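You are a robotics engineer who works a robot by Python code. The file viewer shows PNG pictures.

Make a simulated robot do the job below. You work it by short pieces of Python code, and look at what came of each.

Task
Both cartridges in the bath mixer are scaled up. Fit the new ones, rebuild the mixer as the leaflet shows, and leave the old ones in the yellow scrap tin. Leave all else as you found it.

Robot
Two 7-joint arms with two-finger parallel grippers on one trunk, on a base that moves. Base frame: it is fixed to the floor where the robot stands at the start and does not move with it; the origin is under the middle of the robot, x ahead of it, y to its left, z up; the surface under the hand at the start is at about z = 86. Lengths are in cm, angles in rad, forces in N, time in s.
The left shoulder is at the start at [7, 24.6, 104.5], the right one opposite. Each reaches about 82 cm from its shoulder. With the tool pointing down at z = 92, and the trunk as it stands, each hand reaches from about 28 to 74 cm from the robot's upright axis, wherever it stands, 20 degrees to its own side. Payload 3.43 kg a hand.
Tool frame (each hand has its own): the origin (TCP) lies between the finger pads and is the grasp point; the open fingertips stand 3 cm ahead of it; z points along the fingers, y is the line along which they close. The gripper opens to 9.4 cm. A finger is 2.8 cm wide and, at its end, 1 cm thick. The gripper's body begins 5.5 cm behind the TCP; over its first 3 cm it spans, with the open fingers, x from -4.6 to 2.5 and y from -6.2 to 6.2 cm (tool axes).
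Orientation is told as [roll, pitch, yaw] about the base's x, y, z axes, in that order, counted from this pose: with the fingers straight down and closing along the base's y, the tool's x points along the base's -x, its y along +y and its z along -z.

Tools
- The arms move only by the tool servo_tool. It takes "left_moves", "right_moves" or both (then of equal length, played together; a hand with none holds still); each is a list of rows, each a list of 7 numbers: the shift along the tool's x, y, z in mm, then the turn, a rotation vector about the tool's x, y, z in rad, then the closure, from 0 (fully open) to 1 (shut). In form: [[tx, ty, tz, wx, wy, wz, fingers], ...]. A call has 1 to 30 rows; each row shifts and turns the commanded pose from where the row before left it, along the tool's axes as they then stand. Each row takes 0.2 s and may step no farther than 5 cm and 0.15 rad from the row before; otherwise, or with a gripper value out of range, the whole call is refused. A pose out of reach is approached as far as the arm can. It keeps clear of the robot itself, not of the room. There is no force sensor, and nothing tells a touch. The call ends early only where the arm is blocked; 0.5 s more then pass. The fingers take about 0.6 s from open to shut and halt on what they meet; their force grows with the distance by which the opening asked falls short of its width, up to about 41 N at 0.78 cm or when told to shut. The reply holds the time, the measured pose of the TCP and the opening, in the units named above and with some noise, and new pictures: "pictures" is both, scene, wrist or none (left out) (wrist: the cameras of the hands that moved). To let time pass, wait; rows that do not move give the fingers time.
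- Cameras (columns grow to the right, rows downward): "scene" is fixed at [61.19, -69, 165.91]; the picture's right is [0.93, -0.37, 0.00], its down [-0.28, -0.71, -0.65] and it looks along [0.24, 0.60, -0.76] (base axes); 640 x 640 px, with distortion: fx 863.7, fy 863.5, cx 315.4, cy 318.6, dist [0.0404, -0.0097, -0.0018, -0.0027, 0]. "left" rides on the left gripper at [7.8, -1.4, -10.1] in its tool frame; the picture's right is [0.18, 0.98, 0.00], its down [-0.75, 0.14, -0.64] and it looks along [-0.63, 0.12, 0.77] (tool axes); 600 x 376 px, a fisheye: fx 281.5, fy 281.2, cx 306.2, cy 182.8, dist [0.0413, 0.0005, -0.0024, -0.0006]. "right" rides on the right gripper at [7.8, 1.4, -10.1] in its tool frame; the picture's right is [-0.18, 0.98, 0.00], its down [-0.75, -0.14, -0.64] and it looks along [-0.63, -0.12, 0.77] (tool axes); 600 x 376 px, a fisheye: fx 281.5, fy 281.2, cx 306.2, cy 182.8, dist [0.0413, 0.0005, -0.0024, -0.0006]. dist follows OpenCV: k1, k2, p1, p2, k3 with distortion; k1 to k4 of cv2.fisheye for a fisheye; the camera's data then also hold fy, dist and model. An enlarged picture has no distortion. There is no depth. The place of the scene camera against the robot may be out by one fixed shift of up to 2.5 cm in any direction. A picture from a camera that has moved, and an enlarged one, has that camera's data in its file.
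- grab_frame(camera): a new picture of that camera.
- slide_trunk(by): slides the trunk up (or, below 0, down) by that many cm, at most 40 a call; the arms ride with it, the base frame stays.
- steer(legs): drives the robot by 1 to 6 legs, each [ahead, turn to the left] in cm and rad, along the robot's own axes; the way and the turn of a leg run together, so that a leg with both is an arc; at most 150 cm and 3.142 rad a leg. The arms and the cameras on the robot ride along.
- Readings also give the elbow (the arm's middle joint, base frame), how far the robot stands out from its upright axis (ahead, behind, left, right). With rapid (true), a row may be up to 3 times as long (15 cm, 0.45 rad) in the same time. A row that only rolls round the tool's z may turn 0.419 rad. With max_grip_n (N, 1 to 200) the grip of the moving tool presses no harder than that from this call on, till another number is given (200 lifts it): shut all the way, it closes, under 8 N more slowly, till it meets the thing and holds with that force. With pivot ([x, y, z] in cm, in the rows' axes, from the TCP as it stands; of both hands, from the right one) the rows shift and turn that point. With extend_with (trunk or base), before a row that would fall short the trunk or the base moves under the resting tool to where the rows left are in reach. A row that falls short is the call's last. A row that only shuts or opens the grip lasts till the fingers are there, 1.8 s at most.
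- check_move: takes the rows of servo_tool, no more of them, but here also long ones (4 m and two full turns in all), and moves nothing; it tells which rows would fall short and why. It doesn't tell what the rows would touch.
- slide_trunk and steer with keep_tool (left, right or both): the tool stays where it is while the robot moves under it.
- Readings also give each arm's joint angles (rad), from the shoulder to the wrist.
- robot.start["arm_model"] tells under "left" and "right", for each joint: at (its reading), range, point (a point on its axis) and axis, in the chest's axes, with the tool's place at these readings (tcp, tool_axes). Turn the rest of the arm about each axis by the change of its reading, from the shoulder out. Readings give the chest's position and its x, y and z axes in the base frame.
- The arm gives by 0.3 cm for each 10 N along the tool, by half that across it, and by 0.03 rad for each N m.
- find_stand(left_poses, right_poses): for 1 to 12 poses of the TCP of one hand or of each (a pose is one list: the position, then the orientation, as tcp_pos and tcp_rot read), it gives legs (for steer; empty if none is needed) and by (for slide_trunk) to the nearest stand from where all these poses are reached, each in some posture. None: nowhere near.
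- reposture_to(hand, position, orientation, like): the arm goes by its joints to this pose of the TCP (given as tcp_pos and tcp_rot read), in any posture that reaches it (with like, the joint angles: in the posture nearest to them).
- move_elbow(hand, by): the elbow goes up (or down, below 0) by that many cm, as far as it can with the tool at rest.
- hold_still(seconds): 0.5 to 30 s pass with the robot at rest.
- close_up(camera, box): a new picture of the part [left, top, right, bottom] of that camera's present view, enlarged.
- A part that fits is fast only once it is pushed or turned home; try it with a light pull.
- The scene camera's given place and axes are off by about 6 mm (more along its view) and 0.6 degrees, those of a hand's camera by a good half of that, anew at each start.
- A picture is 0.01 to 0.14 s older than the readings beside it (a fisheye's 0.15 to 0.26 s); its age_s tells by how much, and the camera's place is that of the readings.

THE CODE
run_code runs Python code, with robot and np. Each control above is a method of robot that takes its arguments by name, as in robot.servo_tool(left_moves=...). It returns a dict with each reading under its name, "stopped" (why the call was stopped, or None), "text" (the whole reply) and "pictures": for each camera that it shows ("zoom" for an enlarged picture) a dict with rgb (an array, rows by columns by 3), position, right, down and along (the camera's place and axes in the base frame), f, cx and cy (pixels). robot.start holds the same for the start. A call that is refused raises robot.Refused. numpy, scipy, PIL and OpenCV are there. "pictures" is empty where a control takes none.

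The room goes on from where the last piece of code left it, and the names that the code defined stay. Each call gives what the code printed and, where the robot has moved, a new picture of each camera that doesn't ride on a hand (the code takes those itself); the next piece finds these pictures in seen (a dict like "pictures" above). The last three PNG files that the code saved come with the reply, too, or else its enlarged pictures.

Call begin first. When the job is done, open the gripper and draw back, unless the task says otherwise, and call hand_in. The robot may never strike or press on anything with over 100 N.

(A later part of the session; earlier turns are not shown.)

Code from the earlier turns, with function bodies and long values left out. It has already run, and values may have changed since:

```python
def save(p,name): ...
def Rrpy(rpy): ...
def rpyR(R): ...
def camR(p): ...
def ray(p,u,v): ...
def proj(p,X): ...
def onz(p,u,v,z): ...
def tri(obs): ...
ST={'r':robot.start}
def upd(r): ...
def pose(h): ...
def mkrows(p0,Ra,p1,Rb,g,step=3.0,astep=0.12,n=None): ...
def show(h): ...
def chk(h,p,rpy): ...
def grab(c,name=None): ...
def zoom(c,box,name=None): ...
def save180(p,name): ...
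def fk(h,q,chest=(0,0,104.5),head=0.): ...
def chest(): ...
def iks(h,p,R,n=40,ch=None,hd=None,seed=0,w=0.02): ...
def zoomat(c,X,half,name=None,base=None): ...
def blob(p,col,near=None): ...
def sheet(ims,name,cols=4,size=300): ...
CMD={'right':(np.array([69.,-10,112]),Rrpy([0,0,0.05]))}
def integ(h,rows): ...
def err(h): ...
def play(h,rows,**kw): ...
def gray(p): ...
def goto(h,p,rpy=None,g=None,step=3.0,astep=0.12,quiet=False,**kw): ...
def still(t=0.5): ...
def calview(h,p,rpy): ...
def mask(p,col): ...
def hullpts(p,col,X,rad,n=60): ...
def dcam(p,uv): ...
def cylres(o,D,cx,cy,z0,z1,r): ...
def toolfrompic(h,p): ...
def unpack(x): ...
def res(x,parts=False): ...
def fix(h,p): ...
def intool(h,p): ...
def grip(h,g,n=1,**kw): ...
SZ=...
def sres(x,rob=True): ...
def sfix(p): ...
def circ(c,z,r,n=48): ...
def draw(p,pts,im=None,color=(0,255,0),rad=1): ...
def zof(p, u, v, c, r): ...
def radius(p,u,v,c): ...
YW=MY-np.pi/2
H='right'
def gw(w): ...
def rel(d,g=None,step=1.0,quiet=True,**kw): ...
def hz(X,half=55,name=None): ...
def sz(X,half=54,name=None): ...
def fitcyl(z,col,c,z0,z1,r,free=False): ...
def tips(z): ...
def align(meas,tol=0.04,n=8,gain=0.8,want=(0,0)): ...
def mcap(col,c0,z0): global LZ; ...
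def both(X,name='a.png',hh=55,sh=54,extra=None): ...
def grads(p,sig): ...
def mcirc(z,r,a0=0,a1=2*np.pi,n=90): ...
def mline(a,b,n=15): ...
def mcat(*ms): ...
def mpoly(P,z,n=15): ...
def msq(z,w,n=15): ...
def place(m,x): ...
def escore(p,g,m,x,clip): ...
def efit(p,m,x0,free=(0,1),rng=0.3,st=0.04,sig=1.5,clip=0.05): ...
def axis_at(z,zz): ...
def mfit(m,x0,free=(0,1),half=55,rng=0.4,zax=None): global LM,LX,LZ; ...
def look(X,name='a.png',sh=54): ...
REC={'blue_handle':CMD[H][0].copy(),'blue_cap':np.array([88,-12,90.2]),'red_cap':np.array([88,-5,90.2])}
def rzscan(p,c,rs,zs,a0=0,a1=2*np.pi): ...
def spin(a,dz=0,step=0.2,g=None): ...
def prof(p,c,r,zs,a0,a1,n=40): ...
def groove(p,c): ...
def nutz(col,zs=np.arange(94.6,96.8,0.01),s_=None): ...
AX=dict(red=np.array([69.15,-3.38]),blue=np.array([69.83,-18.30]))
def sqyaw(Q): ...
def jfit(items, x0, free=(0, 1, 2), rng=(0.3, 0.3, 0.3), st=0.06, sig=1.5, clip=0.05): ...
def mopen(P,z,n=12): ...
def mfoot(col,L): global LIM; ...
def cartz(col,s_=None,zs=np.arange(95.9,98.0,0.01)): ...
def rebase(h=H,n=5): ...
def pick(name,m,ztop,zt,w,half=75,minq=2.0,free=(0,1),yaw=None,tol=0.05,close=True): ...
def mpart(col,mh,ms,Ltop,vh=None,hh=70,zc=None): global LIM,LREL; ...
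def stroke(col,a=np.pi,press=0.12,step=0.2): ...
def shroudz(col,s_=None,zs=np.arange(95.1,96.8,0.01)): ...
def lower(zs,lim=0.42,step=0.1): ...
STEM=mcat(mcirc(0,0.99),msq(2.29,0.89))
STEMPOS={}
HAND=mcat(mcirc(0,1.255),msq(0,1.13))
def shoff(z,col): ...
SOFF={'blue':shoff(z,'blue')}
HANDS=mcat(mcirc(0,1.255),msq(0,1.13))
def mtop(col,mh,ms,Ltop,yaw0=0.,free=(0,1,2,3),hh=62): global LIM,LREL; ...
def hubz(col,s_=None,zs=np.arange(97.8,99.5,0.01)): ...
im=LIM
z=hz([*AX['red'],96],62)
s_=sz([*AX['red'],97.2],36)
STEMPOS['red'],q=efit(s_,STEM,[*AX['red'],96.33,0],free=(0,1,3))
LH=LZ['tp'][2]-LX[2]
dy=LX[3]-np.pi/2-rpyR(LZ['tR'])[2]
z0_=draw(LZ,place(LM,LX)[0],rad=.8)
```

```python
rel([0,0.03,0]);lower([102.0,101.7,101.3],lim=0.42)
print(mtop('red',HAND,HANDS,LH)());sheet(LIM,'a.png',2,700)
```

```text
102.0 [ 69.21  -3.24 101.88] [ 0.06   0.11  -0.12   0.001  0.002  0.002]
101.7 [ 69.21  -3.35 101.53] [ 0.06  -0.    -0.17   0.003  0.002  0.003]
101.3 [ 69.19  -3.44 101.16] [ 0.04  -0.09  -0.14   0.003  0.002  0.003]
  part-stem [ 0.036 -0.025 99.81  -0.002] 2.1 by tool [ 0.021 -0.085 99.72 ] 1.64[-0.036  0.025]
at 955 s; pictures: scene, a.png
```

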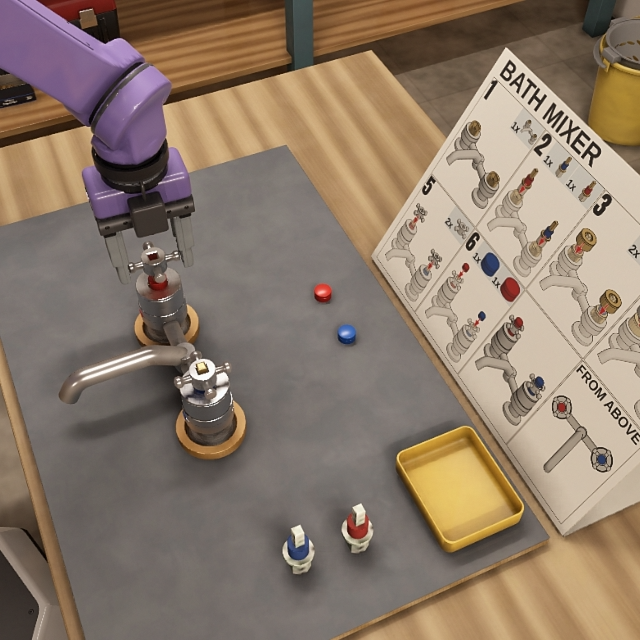

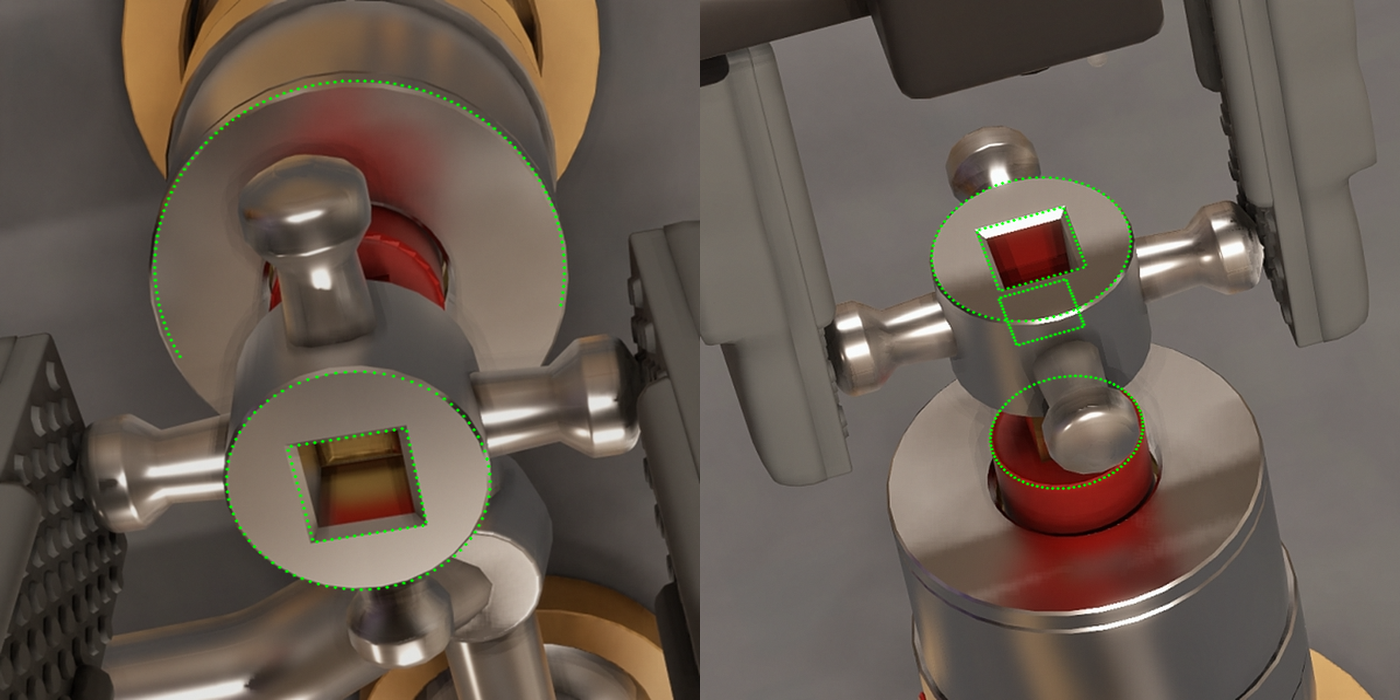

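```python
lower([100.6,100.0,99.6,99.3,99.1,98.95],lim=0.48)
print(mtop('red',HAND,HANDS,LH)())
rel([0,0,0.45],step=0.2);grip(H,gw(6.4));grip(H,gw(7.4));rel([0,0,4.5],step=1.0);still();s0=hubz('red')
def pickcap(col):
    p=REC[col+'_cap'][:2]
    goto(H,[*CMD[H][0][:2],104],quiet=True,g=gw(4.2));goto(H,[*p,104],[0,0,YW],quiet=True);goto(H,[*p,94],quiet=True);still()
    z=hz([*p,87.6],55);c,q=fitcyl(z,col,p,87.15,88.24,1.0);print('hover',c,q);assert q>0.5 and np.abs(c-p).max()<0.6
    goto(H,[*c,90.5],step=0.7,quiet=True);still()
    for i in range(8):
        z=hz([*c,87.6],55);x,q=fitcyl(z,col,c,87.15,88.24,1.0,True);e=x[:2]-axis_at(z,87.7);h=z['tp'][2]-3-87.15-x[2];print(e,'tips above bottom',round(h,2),q,z['tp'][2])
        if np.abs(e).max()<0.05 and 0.14<h<0.32: break
        rel([*(0.5*e),0.6*(0.22-h)]);still()
    return z,x,h
z,x,hcap=pickcap('red')
sheet([s0['rgb'],draw(z,np.r_[circ(x,87.15+x[2],1),circ(x,88.24+x[2],1)])],'a.png',2,600)
```

```text
100.6 [ 69.19  -3.27 100.51] [ 0.04   0.08  -0.09   0.003  0.002  0.003]
100.0 [69.28 -3.37 99.89] [ 0.13  -0.02  -0.11   0.003  0.002  0.003]
99.6 [69.3  -3.25 99.41] [ 0.15   0.1   -0.19   0.001 -0.001  0.   ]
99.3 [69.28 -3.25 99.4 ] [ 0.13   0.1    0.1    0.003 -0.003  0.002]
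99.1 [69.28 -3.25 99.4 ] [ 0.13   0.1    0.3    0.003 -0.005  0.002]
98.95 [69.27 -3.25 99.4 ] [ 0.12   0.1    0.45   0.004 -0.006  0.001]
  part-stem [ 0.017  0.024 98.175  0.001] 2.08 by tool [-0.001 -0.065 98.069] 1.78[-0.017 -0.024]
  hub top at z=98.13 fits at [0.013 0.038] 2.31
hover [88.012 -4.913] 0.96
[-0.17  -0.178] tips above bottom 0.09 0.9066666666666666 90.32869638337876
[-0.052 -0.12 ] tips above bottom 0.15 0.8933333333333333 90.3003182605422
[0.018 0.077] tips above bottom 0.22 0.9666666666666667 90.53745281369153
[0.095 0.025] tips above bottom 0.23 0.9133333333333333 90.37688513523442
[0.096 0.032] tips above bottom 0.21 0.9666666666666667 90.3768856481892
[-0.009  0.043] tips above bottom 0.28 0.92 90.46743383290472
at 982 s; pictures: scene, a.png
```

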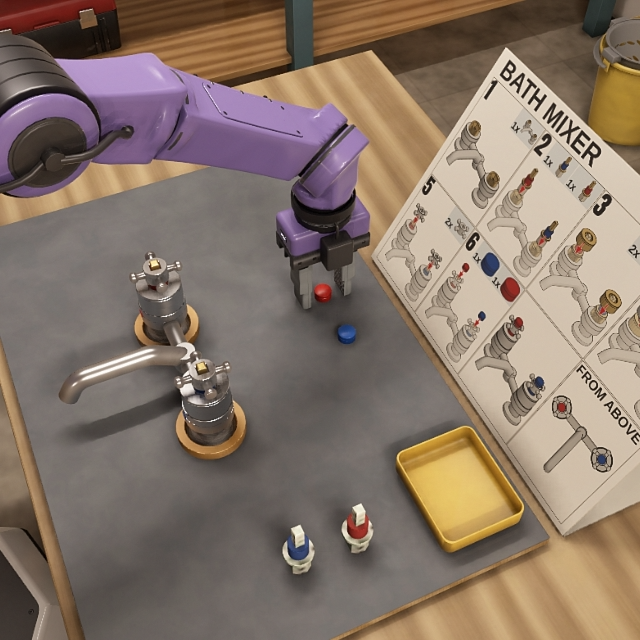

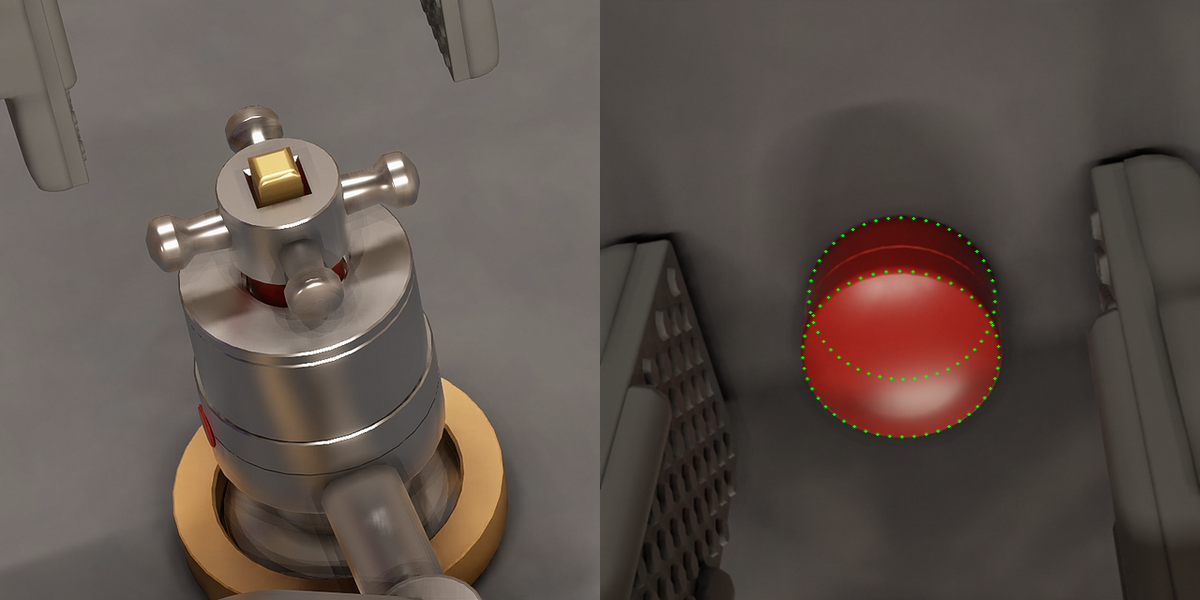

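```python
HUBH=mcat(mcirc(98.14,1.26,-0.2,3.3,70),mline([-0.56,0.56,98.14],[0.56,0.56,98.14],15))
TOPM=mcat(mcirc(98.14,1.26),msq(98.14,1.13));TIP=msq(98.62,0.89)
CAPH=mcat(mcirc(0,1.0,0.5,2.9,45),mcirc(1.09,1.0,-2.9,-0.8,45))
CAPS=mcat(mcirc(0,1.0,-2.5,-0.6,45),mcirc(1.09,1.0,0.5,2.6,45))
def prepcap(col):
    goto(H,[*CMD[H][0][:2],106],quiet=True);goto(H,[*AX[col],106],quiet=True);still()
    z=hz([*AX[col],98.3],40);s_=sz([*AX[col],98.3],34)
    a,q1=efit(z,HUBH,[*AX[col],0,0],rng=0.4);b,q2=efit(z,TIP,[*a[:2],0,0],rng=0.16,st=0.02)
    c,q3=efit(s_,TIP,[*STEMPOS[col][:2],0,0],rng=0.16,st=0.02)
    print('hub',a,q1,'tip',b,q2,'scene tip',c,q3,STEMPOS[col])
    return b[:2]-a[:2],c[:2],[draw(z,np.r_[place(HUBH,a)[0],place(TIP,b)[0]],rad=.8),draw(s_,place(TIP,c)[0],rad=.8)]
def mcapon(col,off,sc,L):
    def f():
        global LIM,LREL
        zb_=pose(H)[0][2]-L
        z=hz([*AX[col],98.8],42);s_=sz([*AX[col],98.8],34)
        oh,q1=efit(z,HUBH,[*AX[col],0,0]);oh2=oh+np.r_[off,0,0];os_=np.r_[sc,0,0]
        g=np.r_[axis_at(z,zb_)-oh2[:2],z['tp'][2]-L,0]
        x,q=jfit([(z,CAPH,oh2),(s_,CAPS,os_)],g,free=(0,1,2),rng=(0.12,0.18,0.24));LREL=x
        LIM=[draw(z,np.r_[place(HUBH,oh)[0],place(CAPH,oh2+x)[0]],rad=.8),draw(s_,np.r_[place(TIP,os_)[0],place(CAPS,os_+x)[0]],rad=.8)]
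        print('  cap-stem',x[:3],q,'by tool',g[:3],q1,end='');return -x[:2]
    return f
print(grip(H,1.0));still();rel([0,0,2],step=0.5)
off,sc,im0=prepcap('red');LC=3+hcap
goto(H,[*AX['red'],102.45],step=0.5,quiet=True);still()
print(mcapon('red',off,sc,LC)());sheet(im0+LIM,'a.png',2,640)
```

```text
2.0
hub [69.024 -3.177  0.     0.   ] 1.74 tip [69.039 -3.211  0.     0.   ] 2.09 scene tip [69.179 -3.376  0.     0.   ] 2.2 [69.183 -3.416 96.33   0.004]
  cap-stem [ 0.077 -0.115 99.208] 1.71 by tool [ 0.071 -0.132 99.088] 1.69[-0.077  0.115]
at 991 s; pictures: scene, a.png
```

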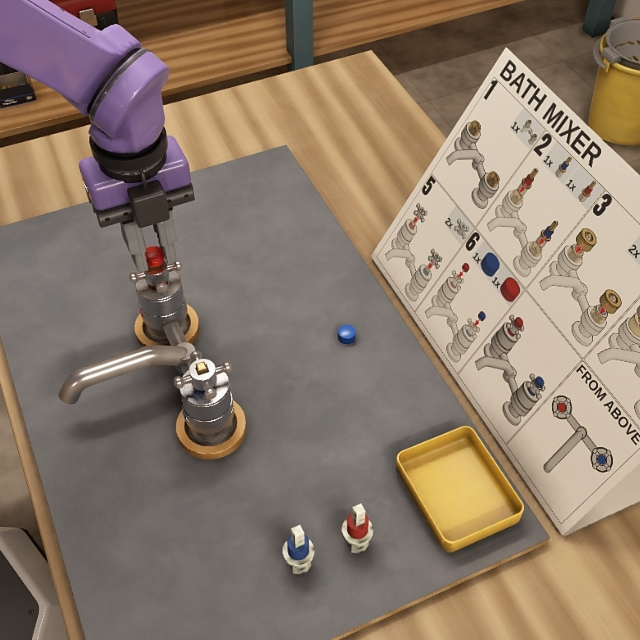

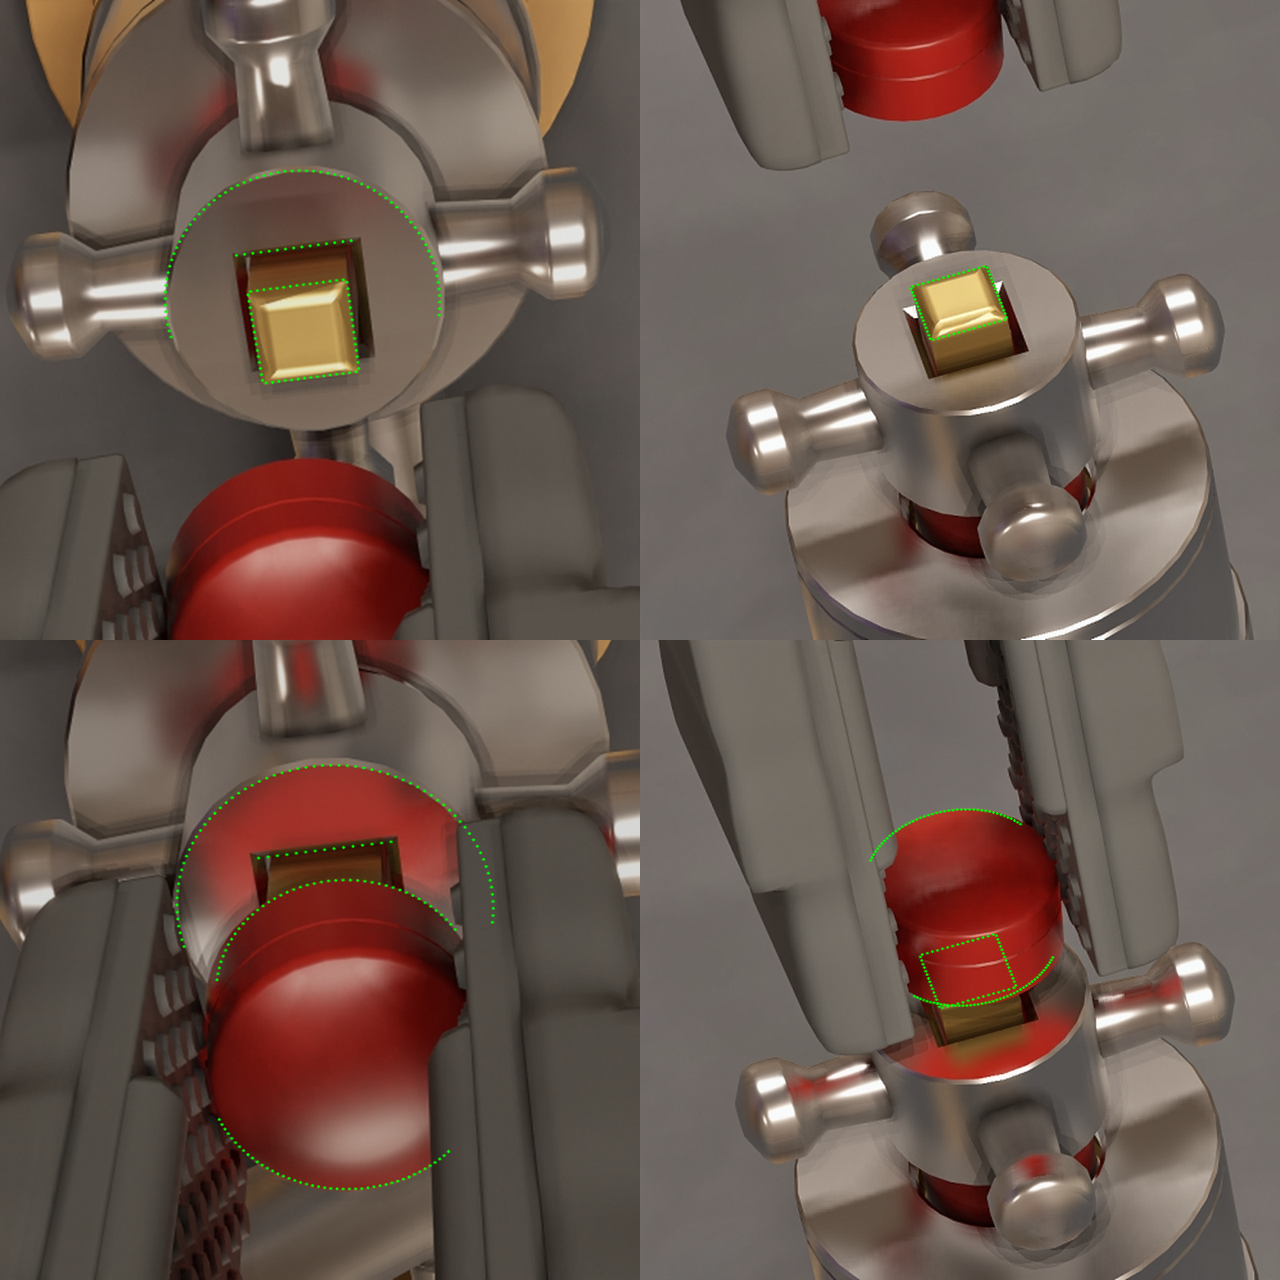

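```python
rel([-0.05,0.07,-0.3],step=0.15);still()
align(mcapon('red',off,sc,LC),tol=0.04,gain=0.5,n=12);z0=CMD[H][0][2]
for d in (0.25,0.5,0.75):
    lower([z0-d],step=0.06);mcapon('red',off,sc,LC)();print()
    if LREL[2]>z0-d-LC+0.35: break
sheet(LIM,'a.png',2,640)
```

```text
cap-stem [-0.064 -0.035 98.864] 1.83 by tool [-0.081 -0.068 98.712] 1.7  off [0.064 0.035]
  cap-stem [-0.061 -0.031 98.871] 1.86 by tool [-0.071 -0.065 98.721] 1.74  off [0.061 0.031]
  cap-stem [-0.059 -0.032 98.87 ] 1.86 by tool [-0.071 -0.065 98.721] 1.74  off [0.059 0.032]
  cap-stem [ 0.043 -0.074 98.873] 1.66 by tool [ 0.038 -0.034 98.831] 1.78  off [-0.043  0.074]
  cap-stem [-0.036 -0.038 98.858] 1.55 by tool [-0.052  0.026 98.843] 1.81  off [0.036 0.038]
101.89999999999999 [ 69.08  -3.29 101.74] [-0.09  -0.066 -0.16  -0.003  0.001  0.003]
  cap-stem [-0.081  0.034 98.605] 1.61 by tool [-0.095  0.043 98.512] 1.53
101.64999999999999 [ 69.15  -3.28 101.6 ] [-0.02  -0.056 -0.05  -0.003  0.001  0.003]
  cap-stem [-0.027 -0.047 98.383] 1.63 by tool [-0.054  0.015 98.358] 1.55
101.39999999999999 [ 69.17  -3.3  101.46] [-0.    -0.076  0.06  -0.001 -0.008  0.005]
  cap-stem [ 0.069  0.193 97.977] 1.37 by tool [-0.111  0.342 98.197] 1.38
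at 1001 s; pictures: scene, a.png
```

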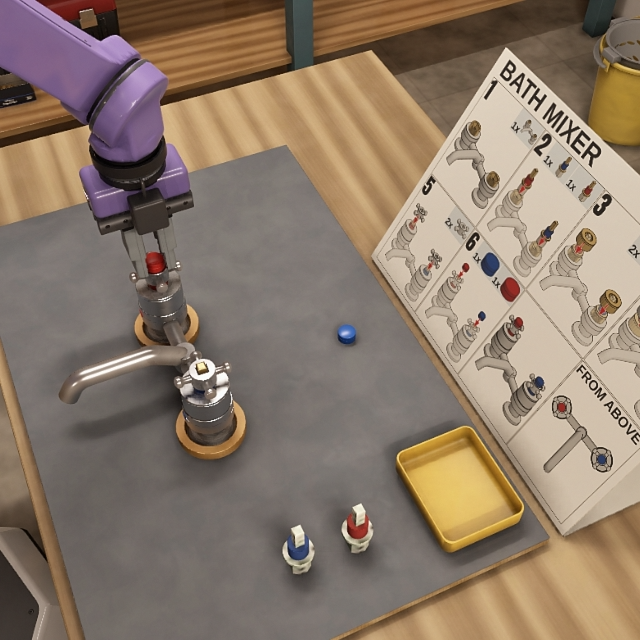

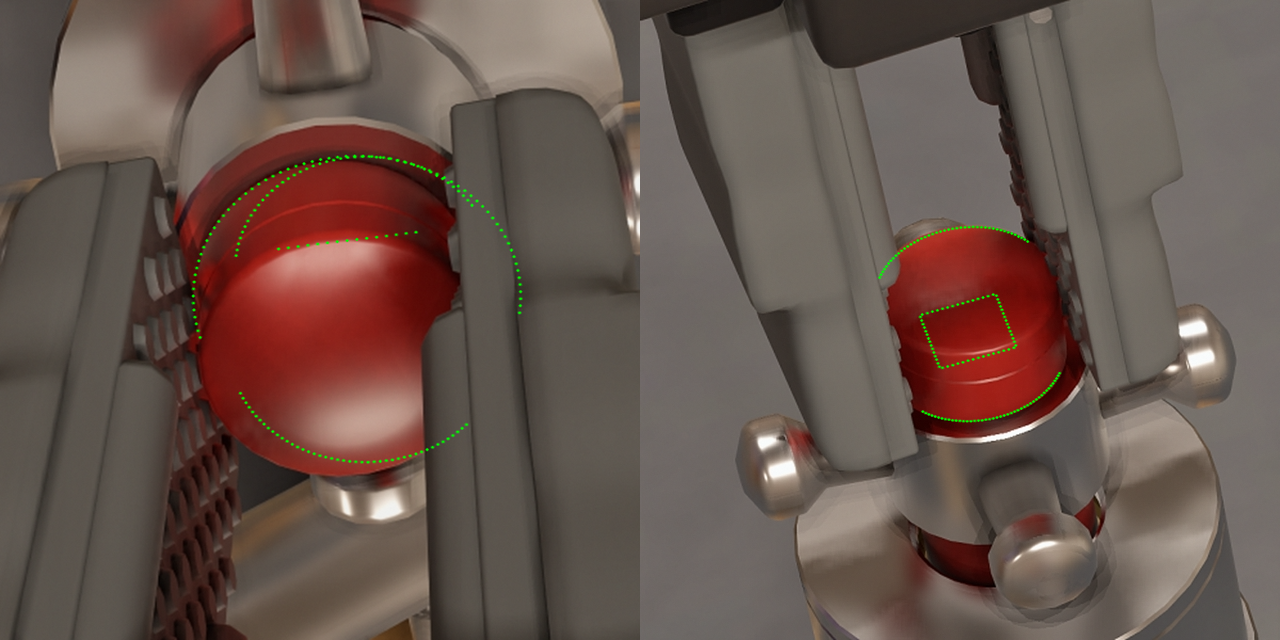

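```python
def capz(col,s_=None):
    s_=sz([*AX[col],95.5],58) if s_ is None else s_
    xb,qb=groove(s_,AX[col]);x1,q=efit(s_,mcat(mcirc(0,1.0,-2.5,-0.6,45),mcirc(1.09,1.0,-0.2,3.3,75)),[*xb,98.21,0],rng=0.3)
    x2,q2=efit(s_,mcirc(0,1.26,-3.2,-0.2,60),[*xb,98.13,0],rng=0.3)
    print('  body',xb,'cap-body (at z=98.21)',x1[:2]-xb,q,'hub-body',x2[:2]-xb,q2);return draw(s_,np.r_[circ(x1,98.21,1),circ(x1,99.3,1)],rad=.7)
for c in AX: capz(c,sfix(SZ[c]))
lower([101.2,101.0,100.85],lim=0.55,step=0.07)
rel([0,0,0.5],step=0.2);grip(H,gw(2.7));grip(H,gw(4.2));still();print(mcap('red',AX['red'],98.21)(),LZ['tp'])
rel([0,0,3],step=1);still();im=capz('red')
sheet([SZ['red']['rgb'],im,LZ['rgb']],'a.png',3,600)
```

```text
body [69.103 -3.407] cap-body (at z=98.21) [-0.008  0.025] 2.37 hub-body [0.112 0.065] 1.81
  body [ 69.776 -18.315] cap-body (at z=98.21) [-0.008  0.028] 2.26 hub-body [-0.003  0.062] 2.99
101.2 [ 69.17  -3.3  101.46] [-0.    -0.076  0.26  -0.001 -0.01   0.005]
101.0 [ 69.17  -3.3  101.45] [-0.    -0.076  0.45  -0.001 -0.008  0.005]
100.85 [ 69.16  -3.3  101.43] [-0.01  -0.076  0.58  -0.003 -0.008  0.005]
held up
  q 0.59 tip above cap bottom -1.23[0.082 0.906] [ 69.233  -3.34  101.105]
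  body [69.187 -3.42 ] cap-body (at z=98.21) [-0.01  0.02] 2.46 hub-body [0.013 0.093] 2.51
at 1009 s; pictures: scene, a.png
```

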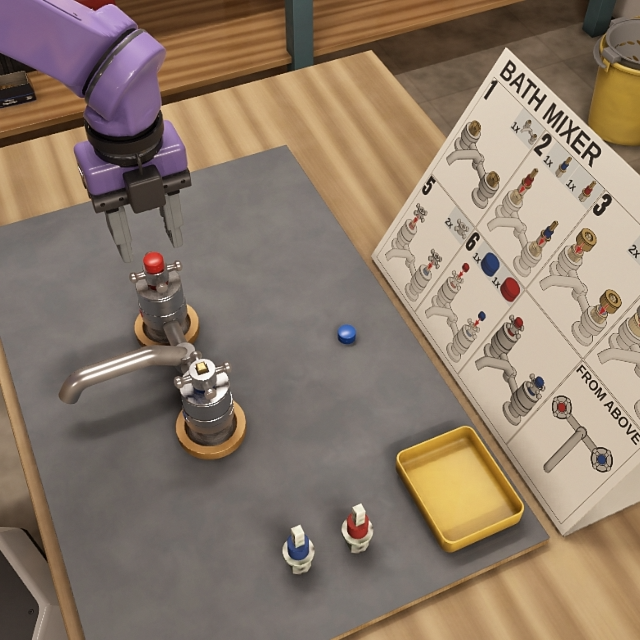

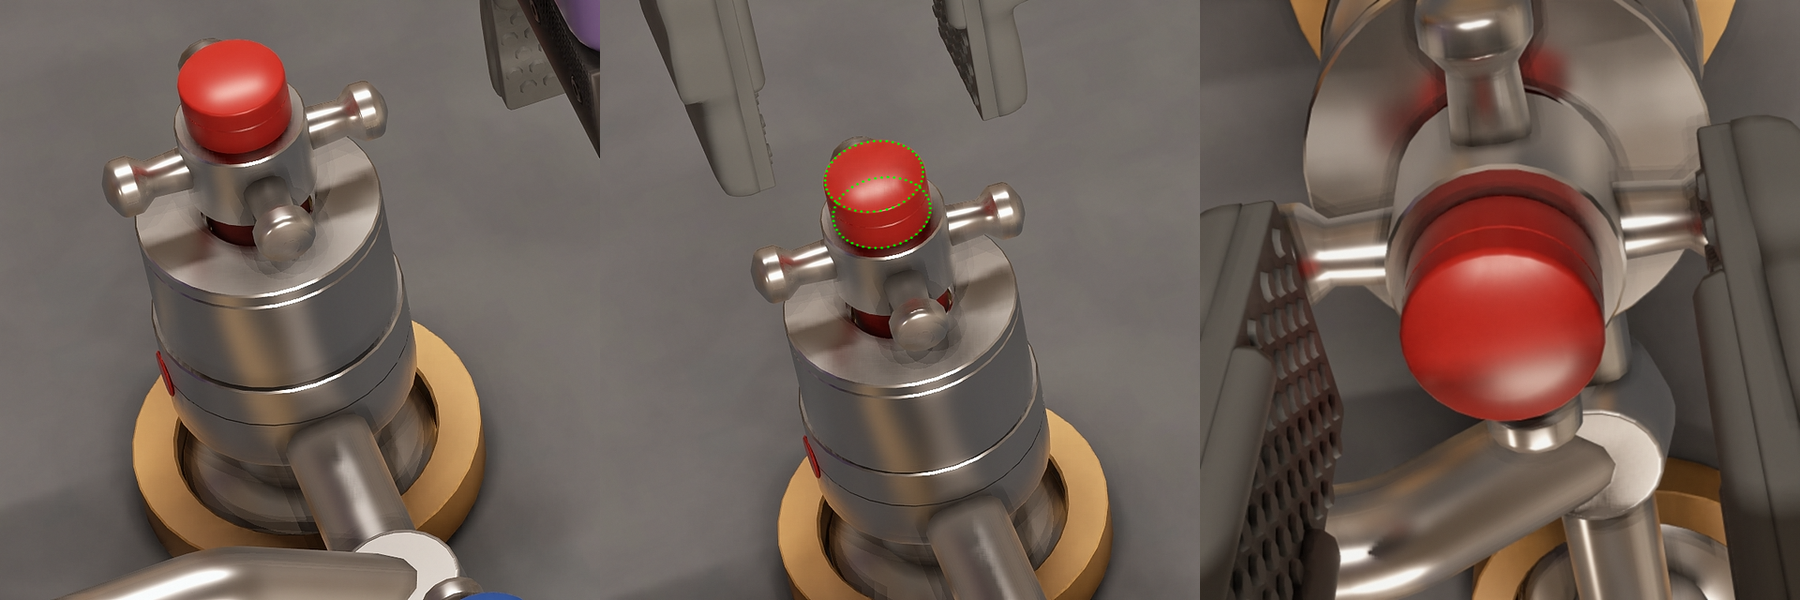

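```python
z,x,hcap=pickcap('blue');z0_=draw(z,np.r_[circ(x,87.15+x[2],1),circ(x,88.24+x[2],1)])
print(grip(H,1.0));still();rel([0,0,2],step=0.5)
off,sc,im0=prepcap('blue');LC=3+hcap
goto(H,[*AX['blue'],102.4],step=0.5,quiet=True);still()
print(mcapon('blue',off,sc,LC)());sheet([z0_]+im0+LIM,'a.png',3,560)
```

```text
hover [ 88.241 -12.076] 0.8333333333333334
[-0.111 -0.001] tips above bottom 0.24 0.92 90.42209282811496
[-0.008  0.014] tips above bottom 0.28 0.8933333333333333 90.37205242290108
2.01
hub [ 69.839 -18.35    0.      0.   ] 1.58 tip [ 69.83  -18.317   0.      0.   ] 1.79 scene tip [ 69.836 -18.301   0.      0.   ] 2.53 [ 69.825 -18.312  96.33   -0.   ]
  cap-stem [-0.086  0.035 99.161] 1.54 by tool [-0.082  0.008 99.075] 1.5[ 0.086 -0.035]
at 1026 s; pictures: scene, a.png
```

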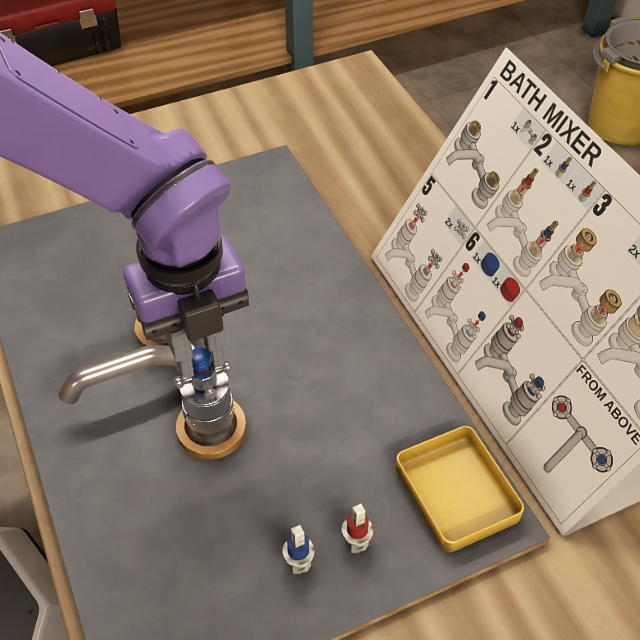

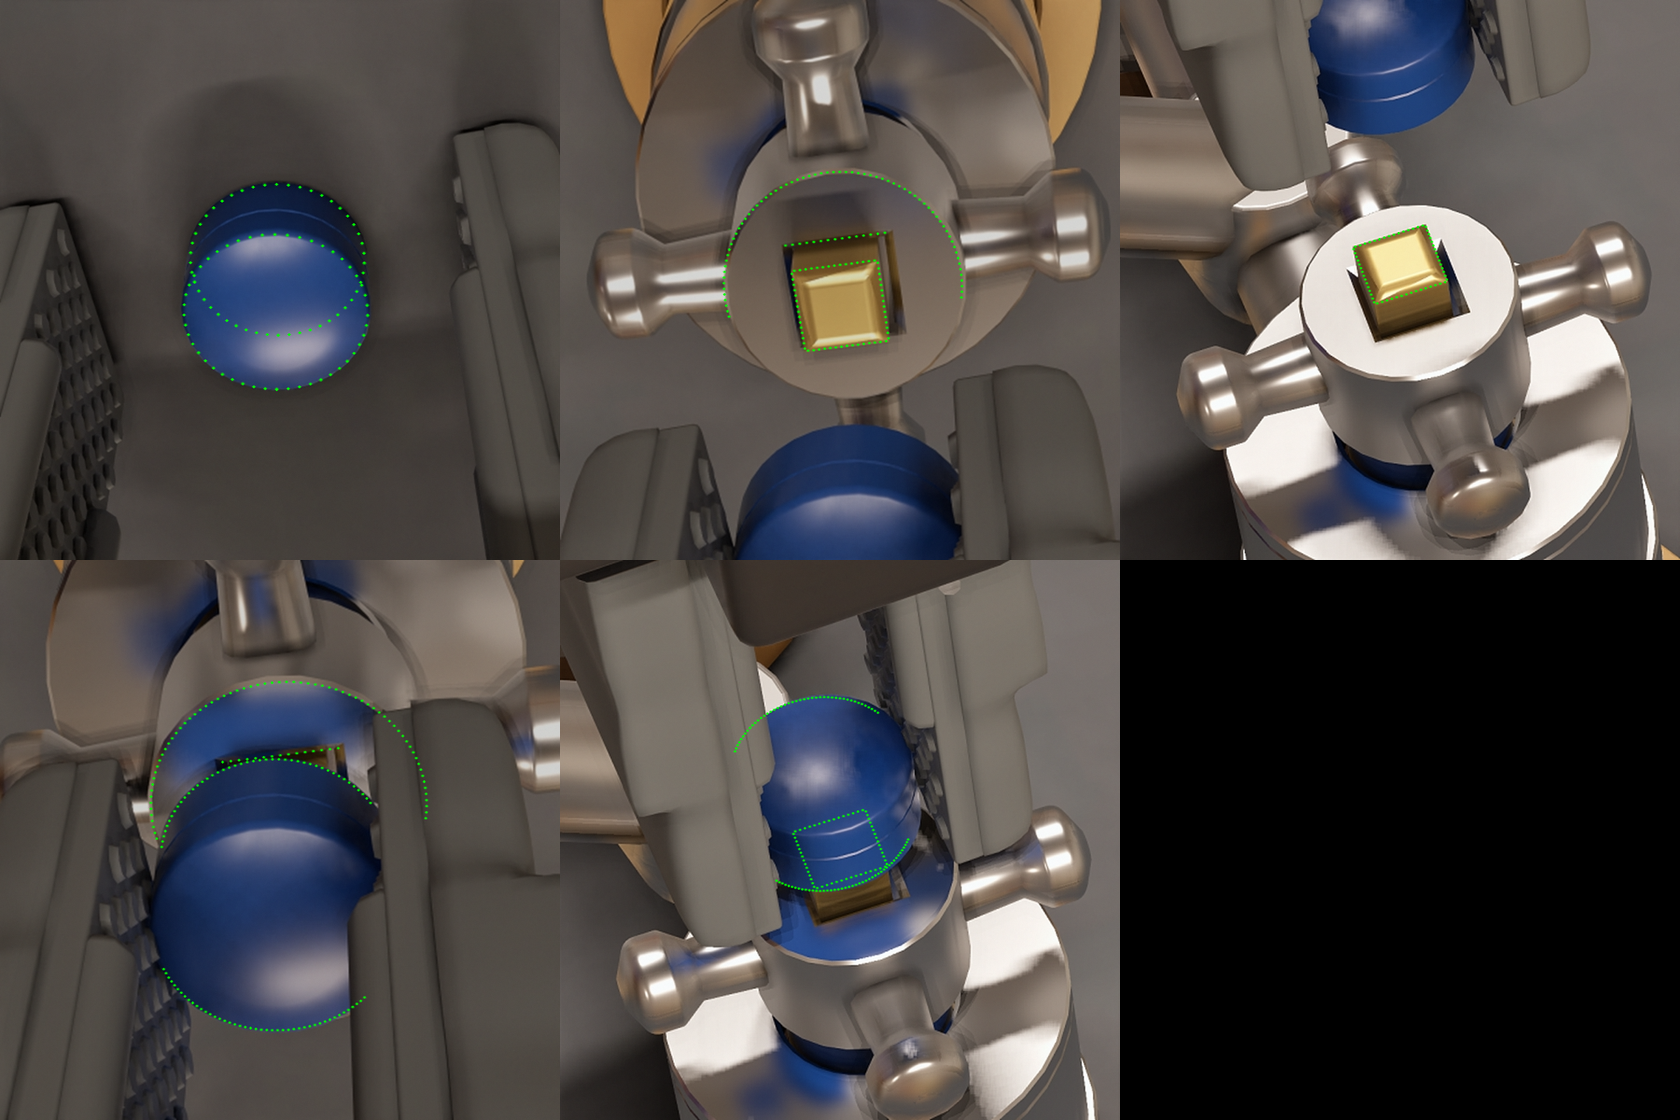

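```python
rel([0.04,-0.02,-0.25],step=0.12);still()
align(mcapon('blue',off,sc,LC),tol=0.04,gain=0.5,n=12);z0=CMD[H][0][2]
for d in (0.25,0.5,0.7):
    lower([z0-d],step=0.06);mcapon('blue',off,sc,LC)();print()
    if LREL[2]>z0-d-LC+0.35: break
sheet(LIM,'a.png',2,640)
```

```text
cap-stem [-0.03  -0.063 98.872] 1.5 by tool [-0.041 -0.031 98.865] 1.33  off [0.03  0.063]
  cap-stem [-0.029 -0.067 98.898] 1.66 by tool [-0.034 -0.071 98.846] 1.47  off [0.029 0.067]
  cap-stem [ 0.036 -0.075 98.803] 1.68 by tool [ 0.03  -0.119 98.686] 1.23  off [-0.036  0.075]
  cap-stem [ 0.053 -0.082 98.801] 1.7 by tool [ 0.04  -0.122 98.687] 1.21  off [-0.053  0.082]
  cap-stem [ 0.039 -0.077 98.802] 1.69 by tool [ 0.034 -0.121 98.687] 1.2  off [-0.039  0.077]
  cap-stem [ 0.051  0.059 98.833] 1.57 by tool [ 0.032  0.064 98.782] 1.29  off [-0.051 -0.059]
  cap-stem [-0.105  0.021 98.815] 1.53 by tool [-0.097  0.006 98.751] 1.38  off [ 0.105 -0.021]
  cap-stem [-0.097  0.019 98.816] 1.57 by tool [-0.099  0.006 98.751] 1.39  off [ 0.097 -0.019]
  cap-stem [ 0.042  0.081 98.799] 1.57 by tool [ 0.035  0.04  98.691] 1.21  off [-0.042 -0.081]
  cap-stem [ 0.034  0.084 98.796] 1.55 by tool [ 0.034  0.044 98.691] 1.21  off [-0.034 -0.084]
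  cap-stem [ 0.021 -0.053 98.94 ] 1.65 by tool [ 0.02  -0.074 98.862] 1.44  off [-0.021  0.053]
  cap-stem [ 0.032 -0.01  98.772] 1.58 by tool [ 0.029 -0.028 98.704] 1.22  off [-0.032  0.01 ]
101.90000000000002 [ 69.96 -18.37 101.69] [ 0.097 -0.126 -0.21   0.001  0.001  0.005]
  cap-stem [ 0.074 -0.017 98.47 ] 1.61 by tool [ 0.054 -0.026 98.398] 1.39
101.65000000000002 [ 69.94 -18.27 101.6 ] [ 0.077 -0.026 -0.05   0.001  0.001  0.005]
  cap-stem [ 0.086 -0.012 98.338] 1.56 by tool [ 0.06  -0.016 98.271] 1.49
101.45000000000002 [ 69.97 -18.42 101.62] [ 0.107 -0.176  0.17   0.001  0.001  0.005]
  cap-stem [ 0.051 -0.047 98.231] 1.52 by tool [ 0.026 -0.07  98.134] 1.52
at 1043 s; pictures: scene, a.png
```

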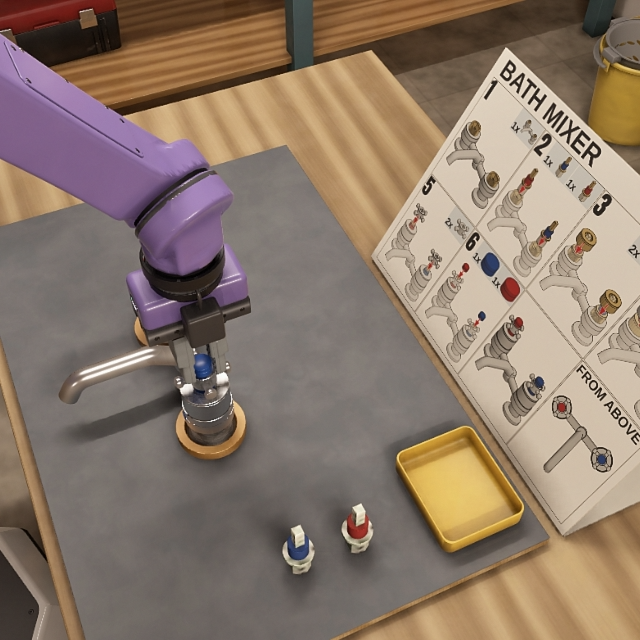

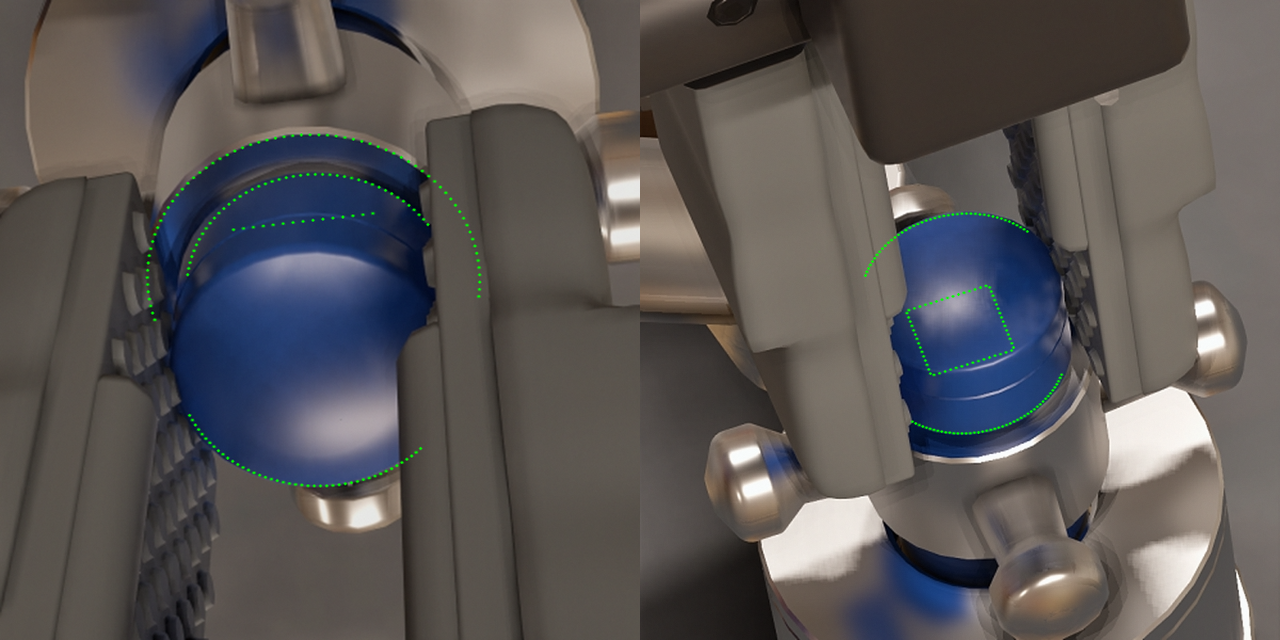

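```python
rel([-0.03,0,0]);lower([101.2,101.0,100.85],lim=0.55,step=0.07)
rel([0,0,0.6],step=0.2);grip(H,gw(2.7));grip(H,gw(4.2));still();z=hz([*AX['blue'],98.5],55)
rel([0,0,3],step=1);still();im=capz('blue')
sheet([SZ['blue']['rgb'],im,z['rgb']],'a.png',3,600)
```

```text
101.2 [ 69.81 -18.43 101.32] [-0.023 -0.186  0.12   0.003  0.     0.006]
101.0 [ 69.82 -18.42 101.31] [-0.013 -0.176  0.31   0.001  0.001  0.006]
100.85 [ 69.81 -18.42 101.31] [-0.023 -0.176  0.46   0.    -0.001  0.006]
  body [ 69.838 -18.331] cap-body (at z=98.21) [-0.015  0.029] 2.21 hub-body [0.026 0.012] 2.92
at 1053 s; pictures: scene, a.png
```

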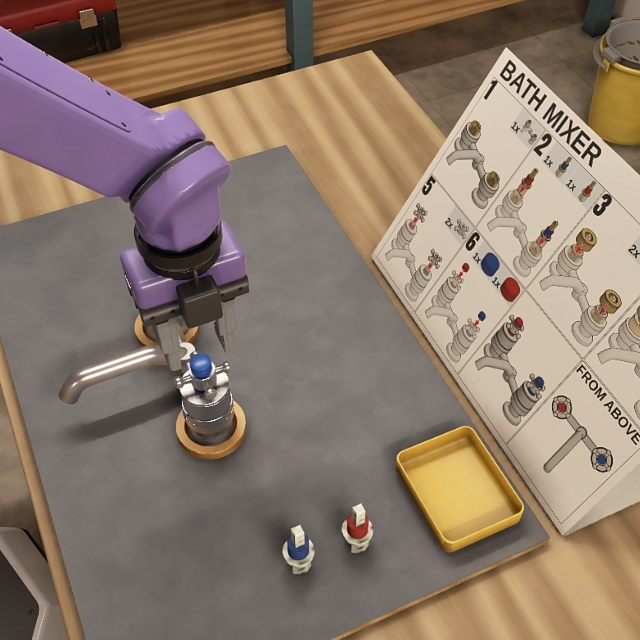

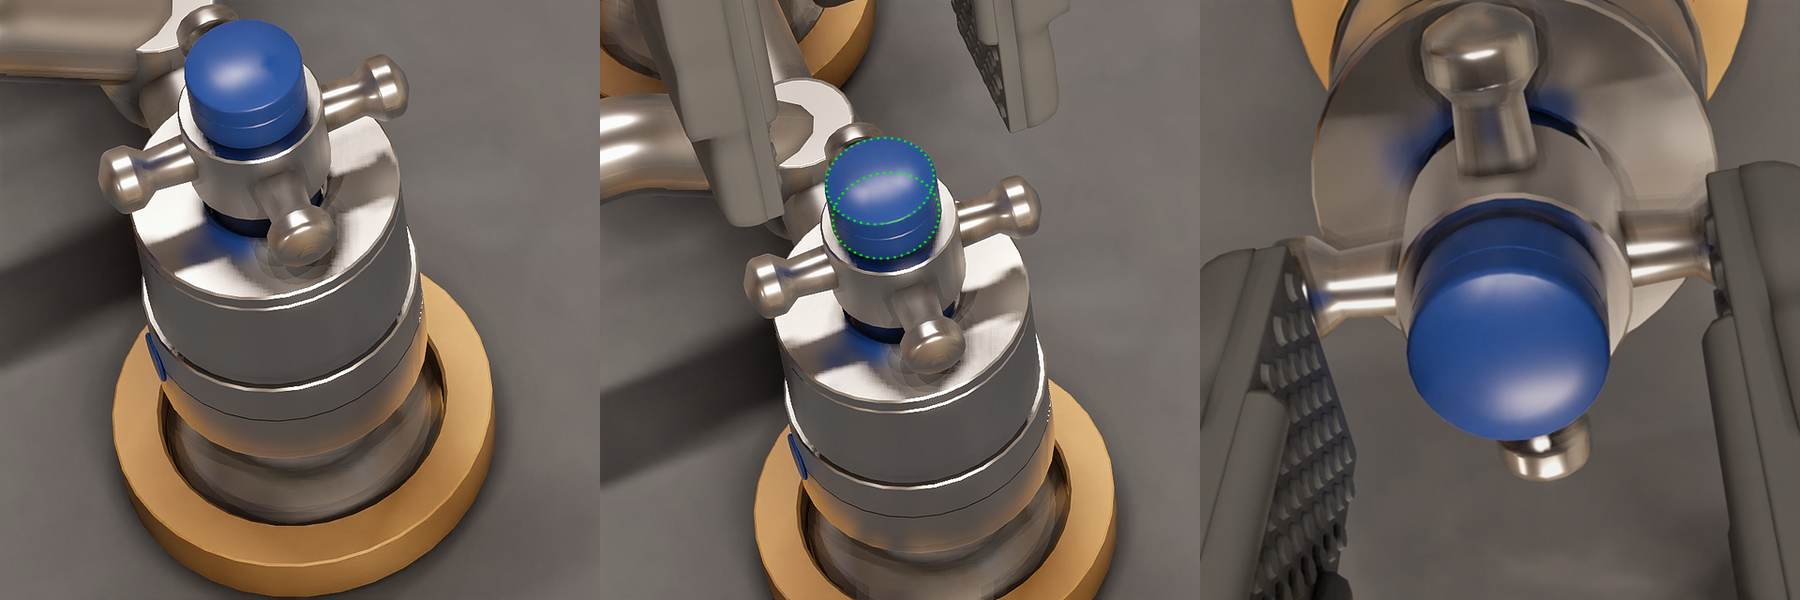

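```python
def pulltest(col):
    goto(H,[*AX[col],104.5],quiet=True,g=gw(3.4));goto(H,[*AX[col],101.65],step=0.6,quiet=True);still()
    for i in range(6):
        z=hz([*AX[col],98.6],55);x,q=efit(z,CAPH,[*AX[col],98.21,0]);e=x[:2]-axis_at(z,98.8);print(' off',e,q,z['tp'][2])
        if abs(e[0])<0.04: break
        rel([0.5*e[0],0.3*e[1],0]);still()
    print('w',grip(H,1.0,max_grip_n=1));still(1.0);print(ST['r']['right_gripper_width']);a=capz(col)
    rel([0,0,0.4],step=0.07);still();print(ST['r']['right_gripper_width'],pose(H)[0]);b=capz(col)
    return [a,b]
ims=pulltest('blue');sheet(ims,'a.png',2,640)
```

```text
off [0.033 0.143] 2.04 101.50585893130273
w 2.08
2.08
  body [ 69.837 -18.33 ] cap-body (at z=98.21) [0.006 0.023] 1.71 hub-body [0.022 0.018] 2.08
2.08 [ 69.93 -18.42 101.85]
  body [ 69.837 -18.33 ] cap-body (at z=98.21) [0.049 0.285] 1.73 hub-body [0.044 0.009] 1.87
at 1061 s; pictures: scene, a.png
```

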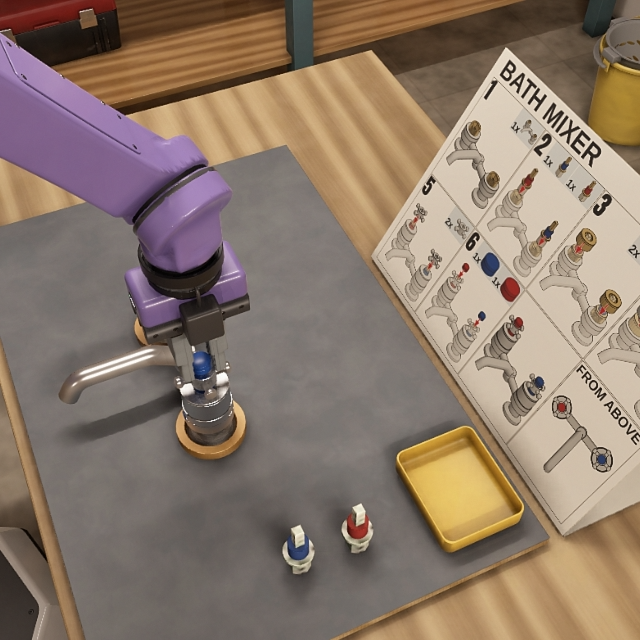

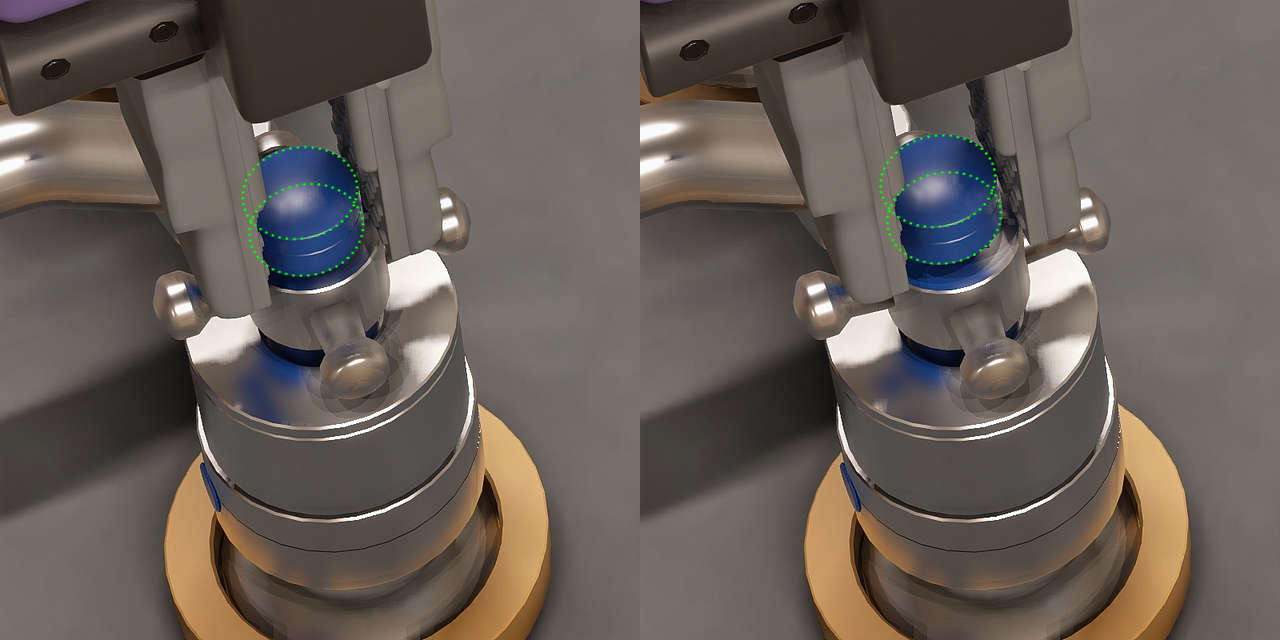

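```python
ims=[]
for k in range(6):
    rel([0,0,-0.1],step=0.05);still();print(round(CMD[H][0][2],2),pose(H)[0],ST['r']['right_gripper_width'],end='');ims.append(capz('blue'))
sheet([i[60:420,120:480] for i in ims],'a.png',3,500)
```

```text
101.95 [ 69.92 -18.41 101.85] 2.08  body [ 69.836 -18.33 ] cap-body (at z=98.21) [0.05  0.287] 1.73 hub-body [0.044 0.008] 1.87
101.85 [ 69.94 -18.25 101.87] 2.08  body [ 69.837 -18.33 ] cap-body (at z=98.21) [0.043 0.198] 1.76 hub-body [0.017 0.02 ] 1.9
101.75 [ 69.75 -18.39 101.73] 2.08  body [ 69.836 -18.33 ] cap-body (at z=98.21) [-0.024  0.145] 1.74 hub-body [0.012 0.016] 2.05
101.65 [ 69.8 -18.5 101.7] 2.08  body [ 69.836 -18.33 ] cap-body (at z=98.21) [-0.048  0.048] 1.68 hub-body [0.008 0.019] 1.92
101.55 [ 69.82 -18.54 101.53] 2.08  body [ 69.837 -18.33 ] cap-body (at z=98.21) [-0.065 -0.056] 1.65 hub-body [0.009 0.015] 2.06
101.45 [ 69.83 -18.5  101.53] 2.08  body [ 69.837 -18.33 ] cap-body (at z=98.21) [-0.063 -0.008] 1.65 hub-body [0.017 0.034] 2.05
at 1068 s; pictures: scene, a.png
```

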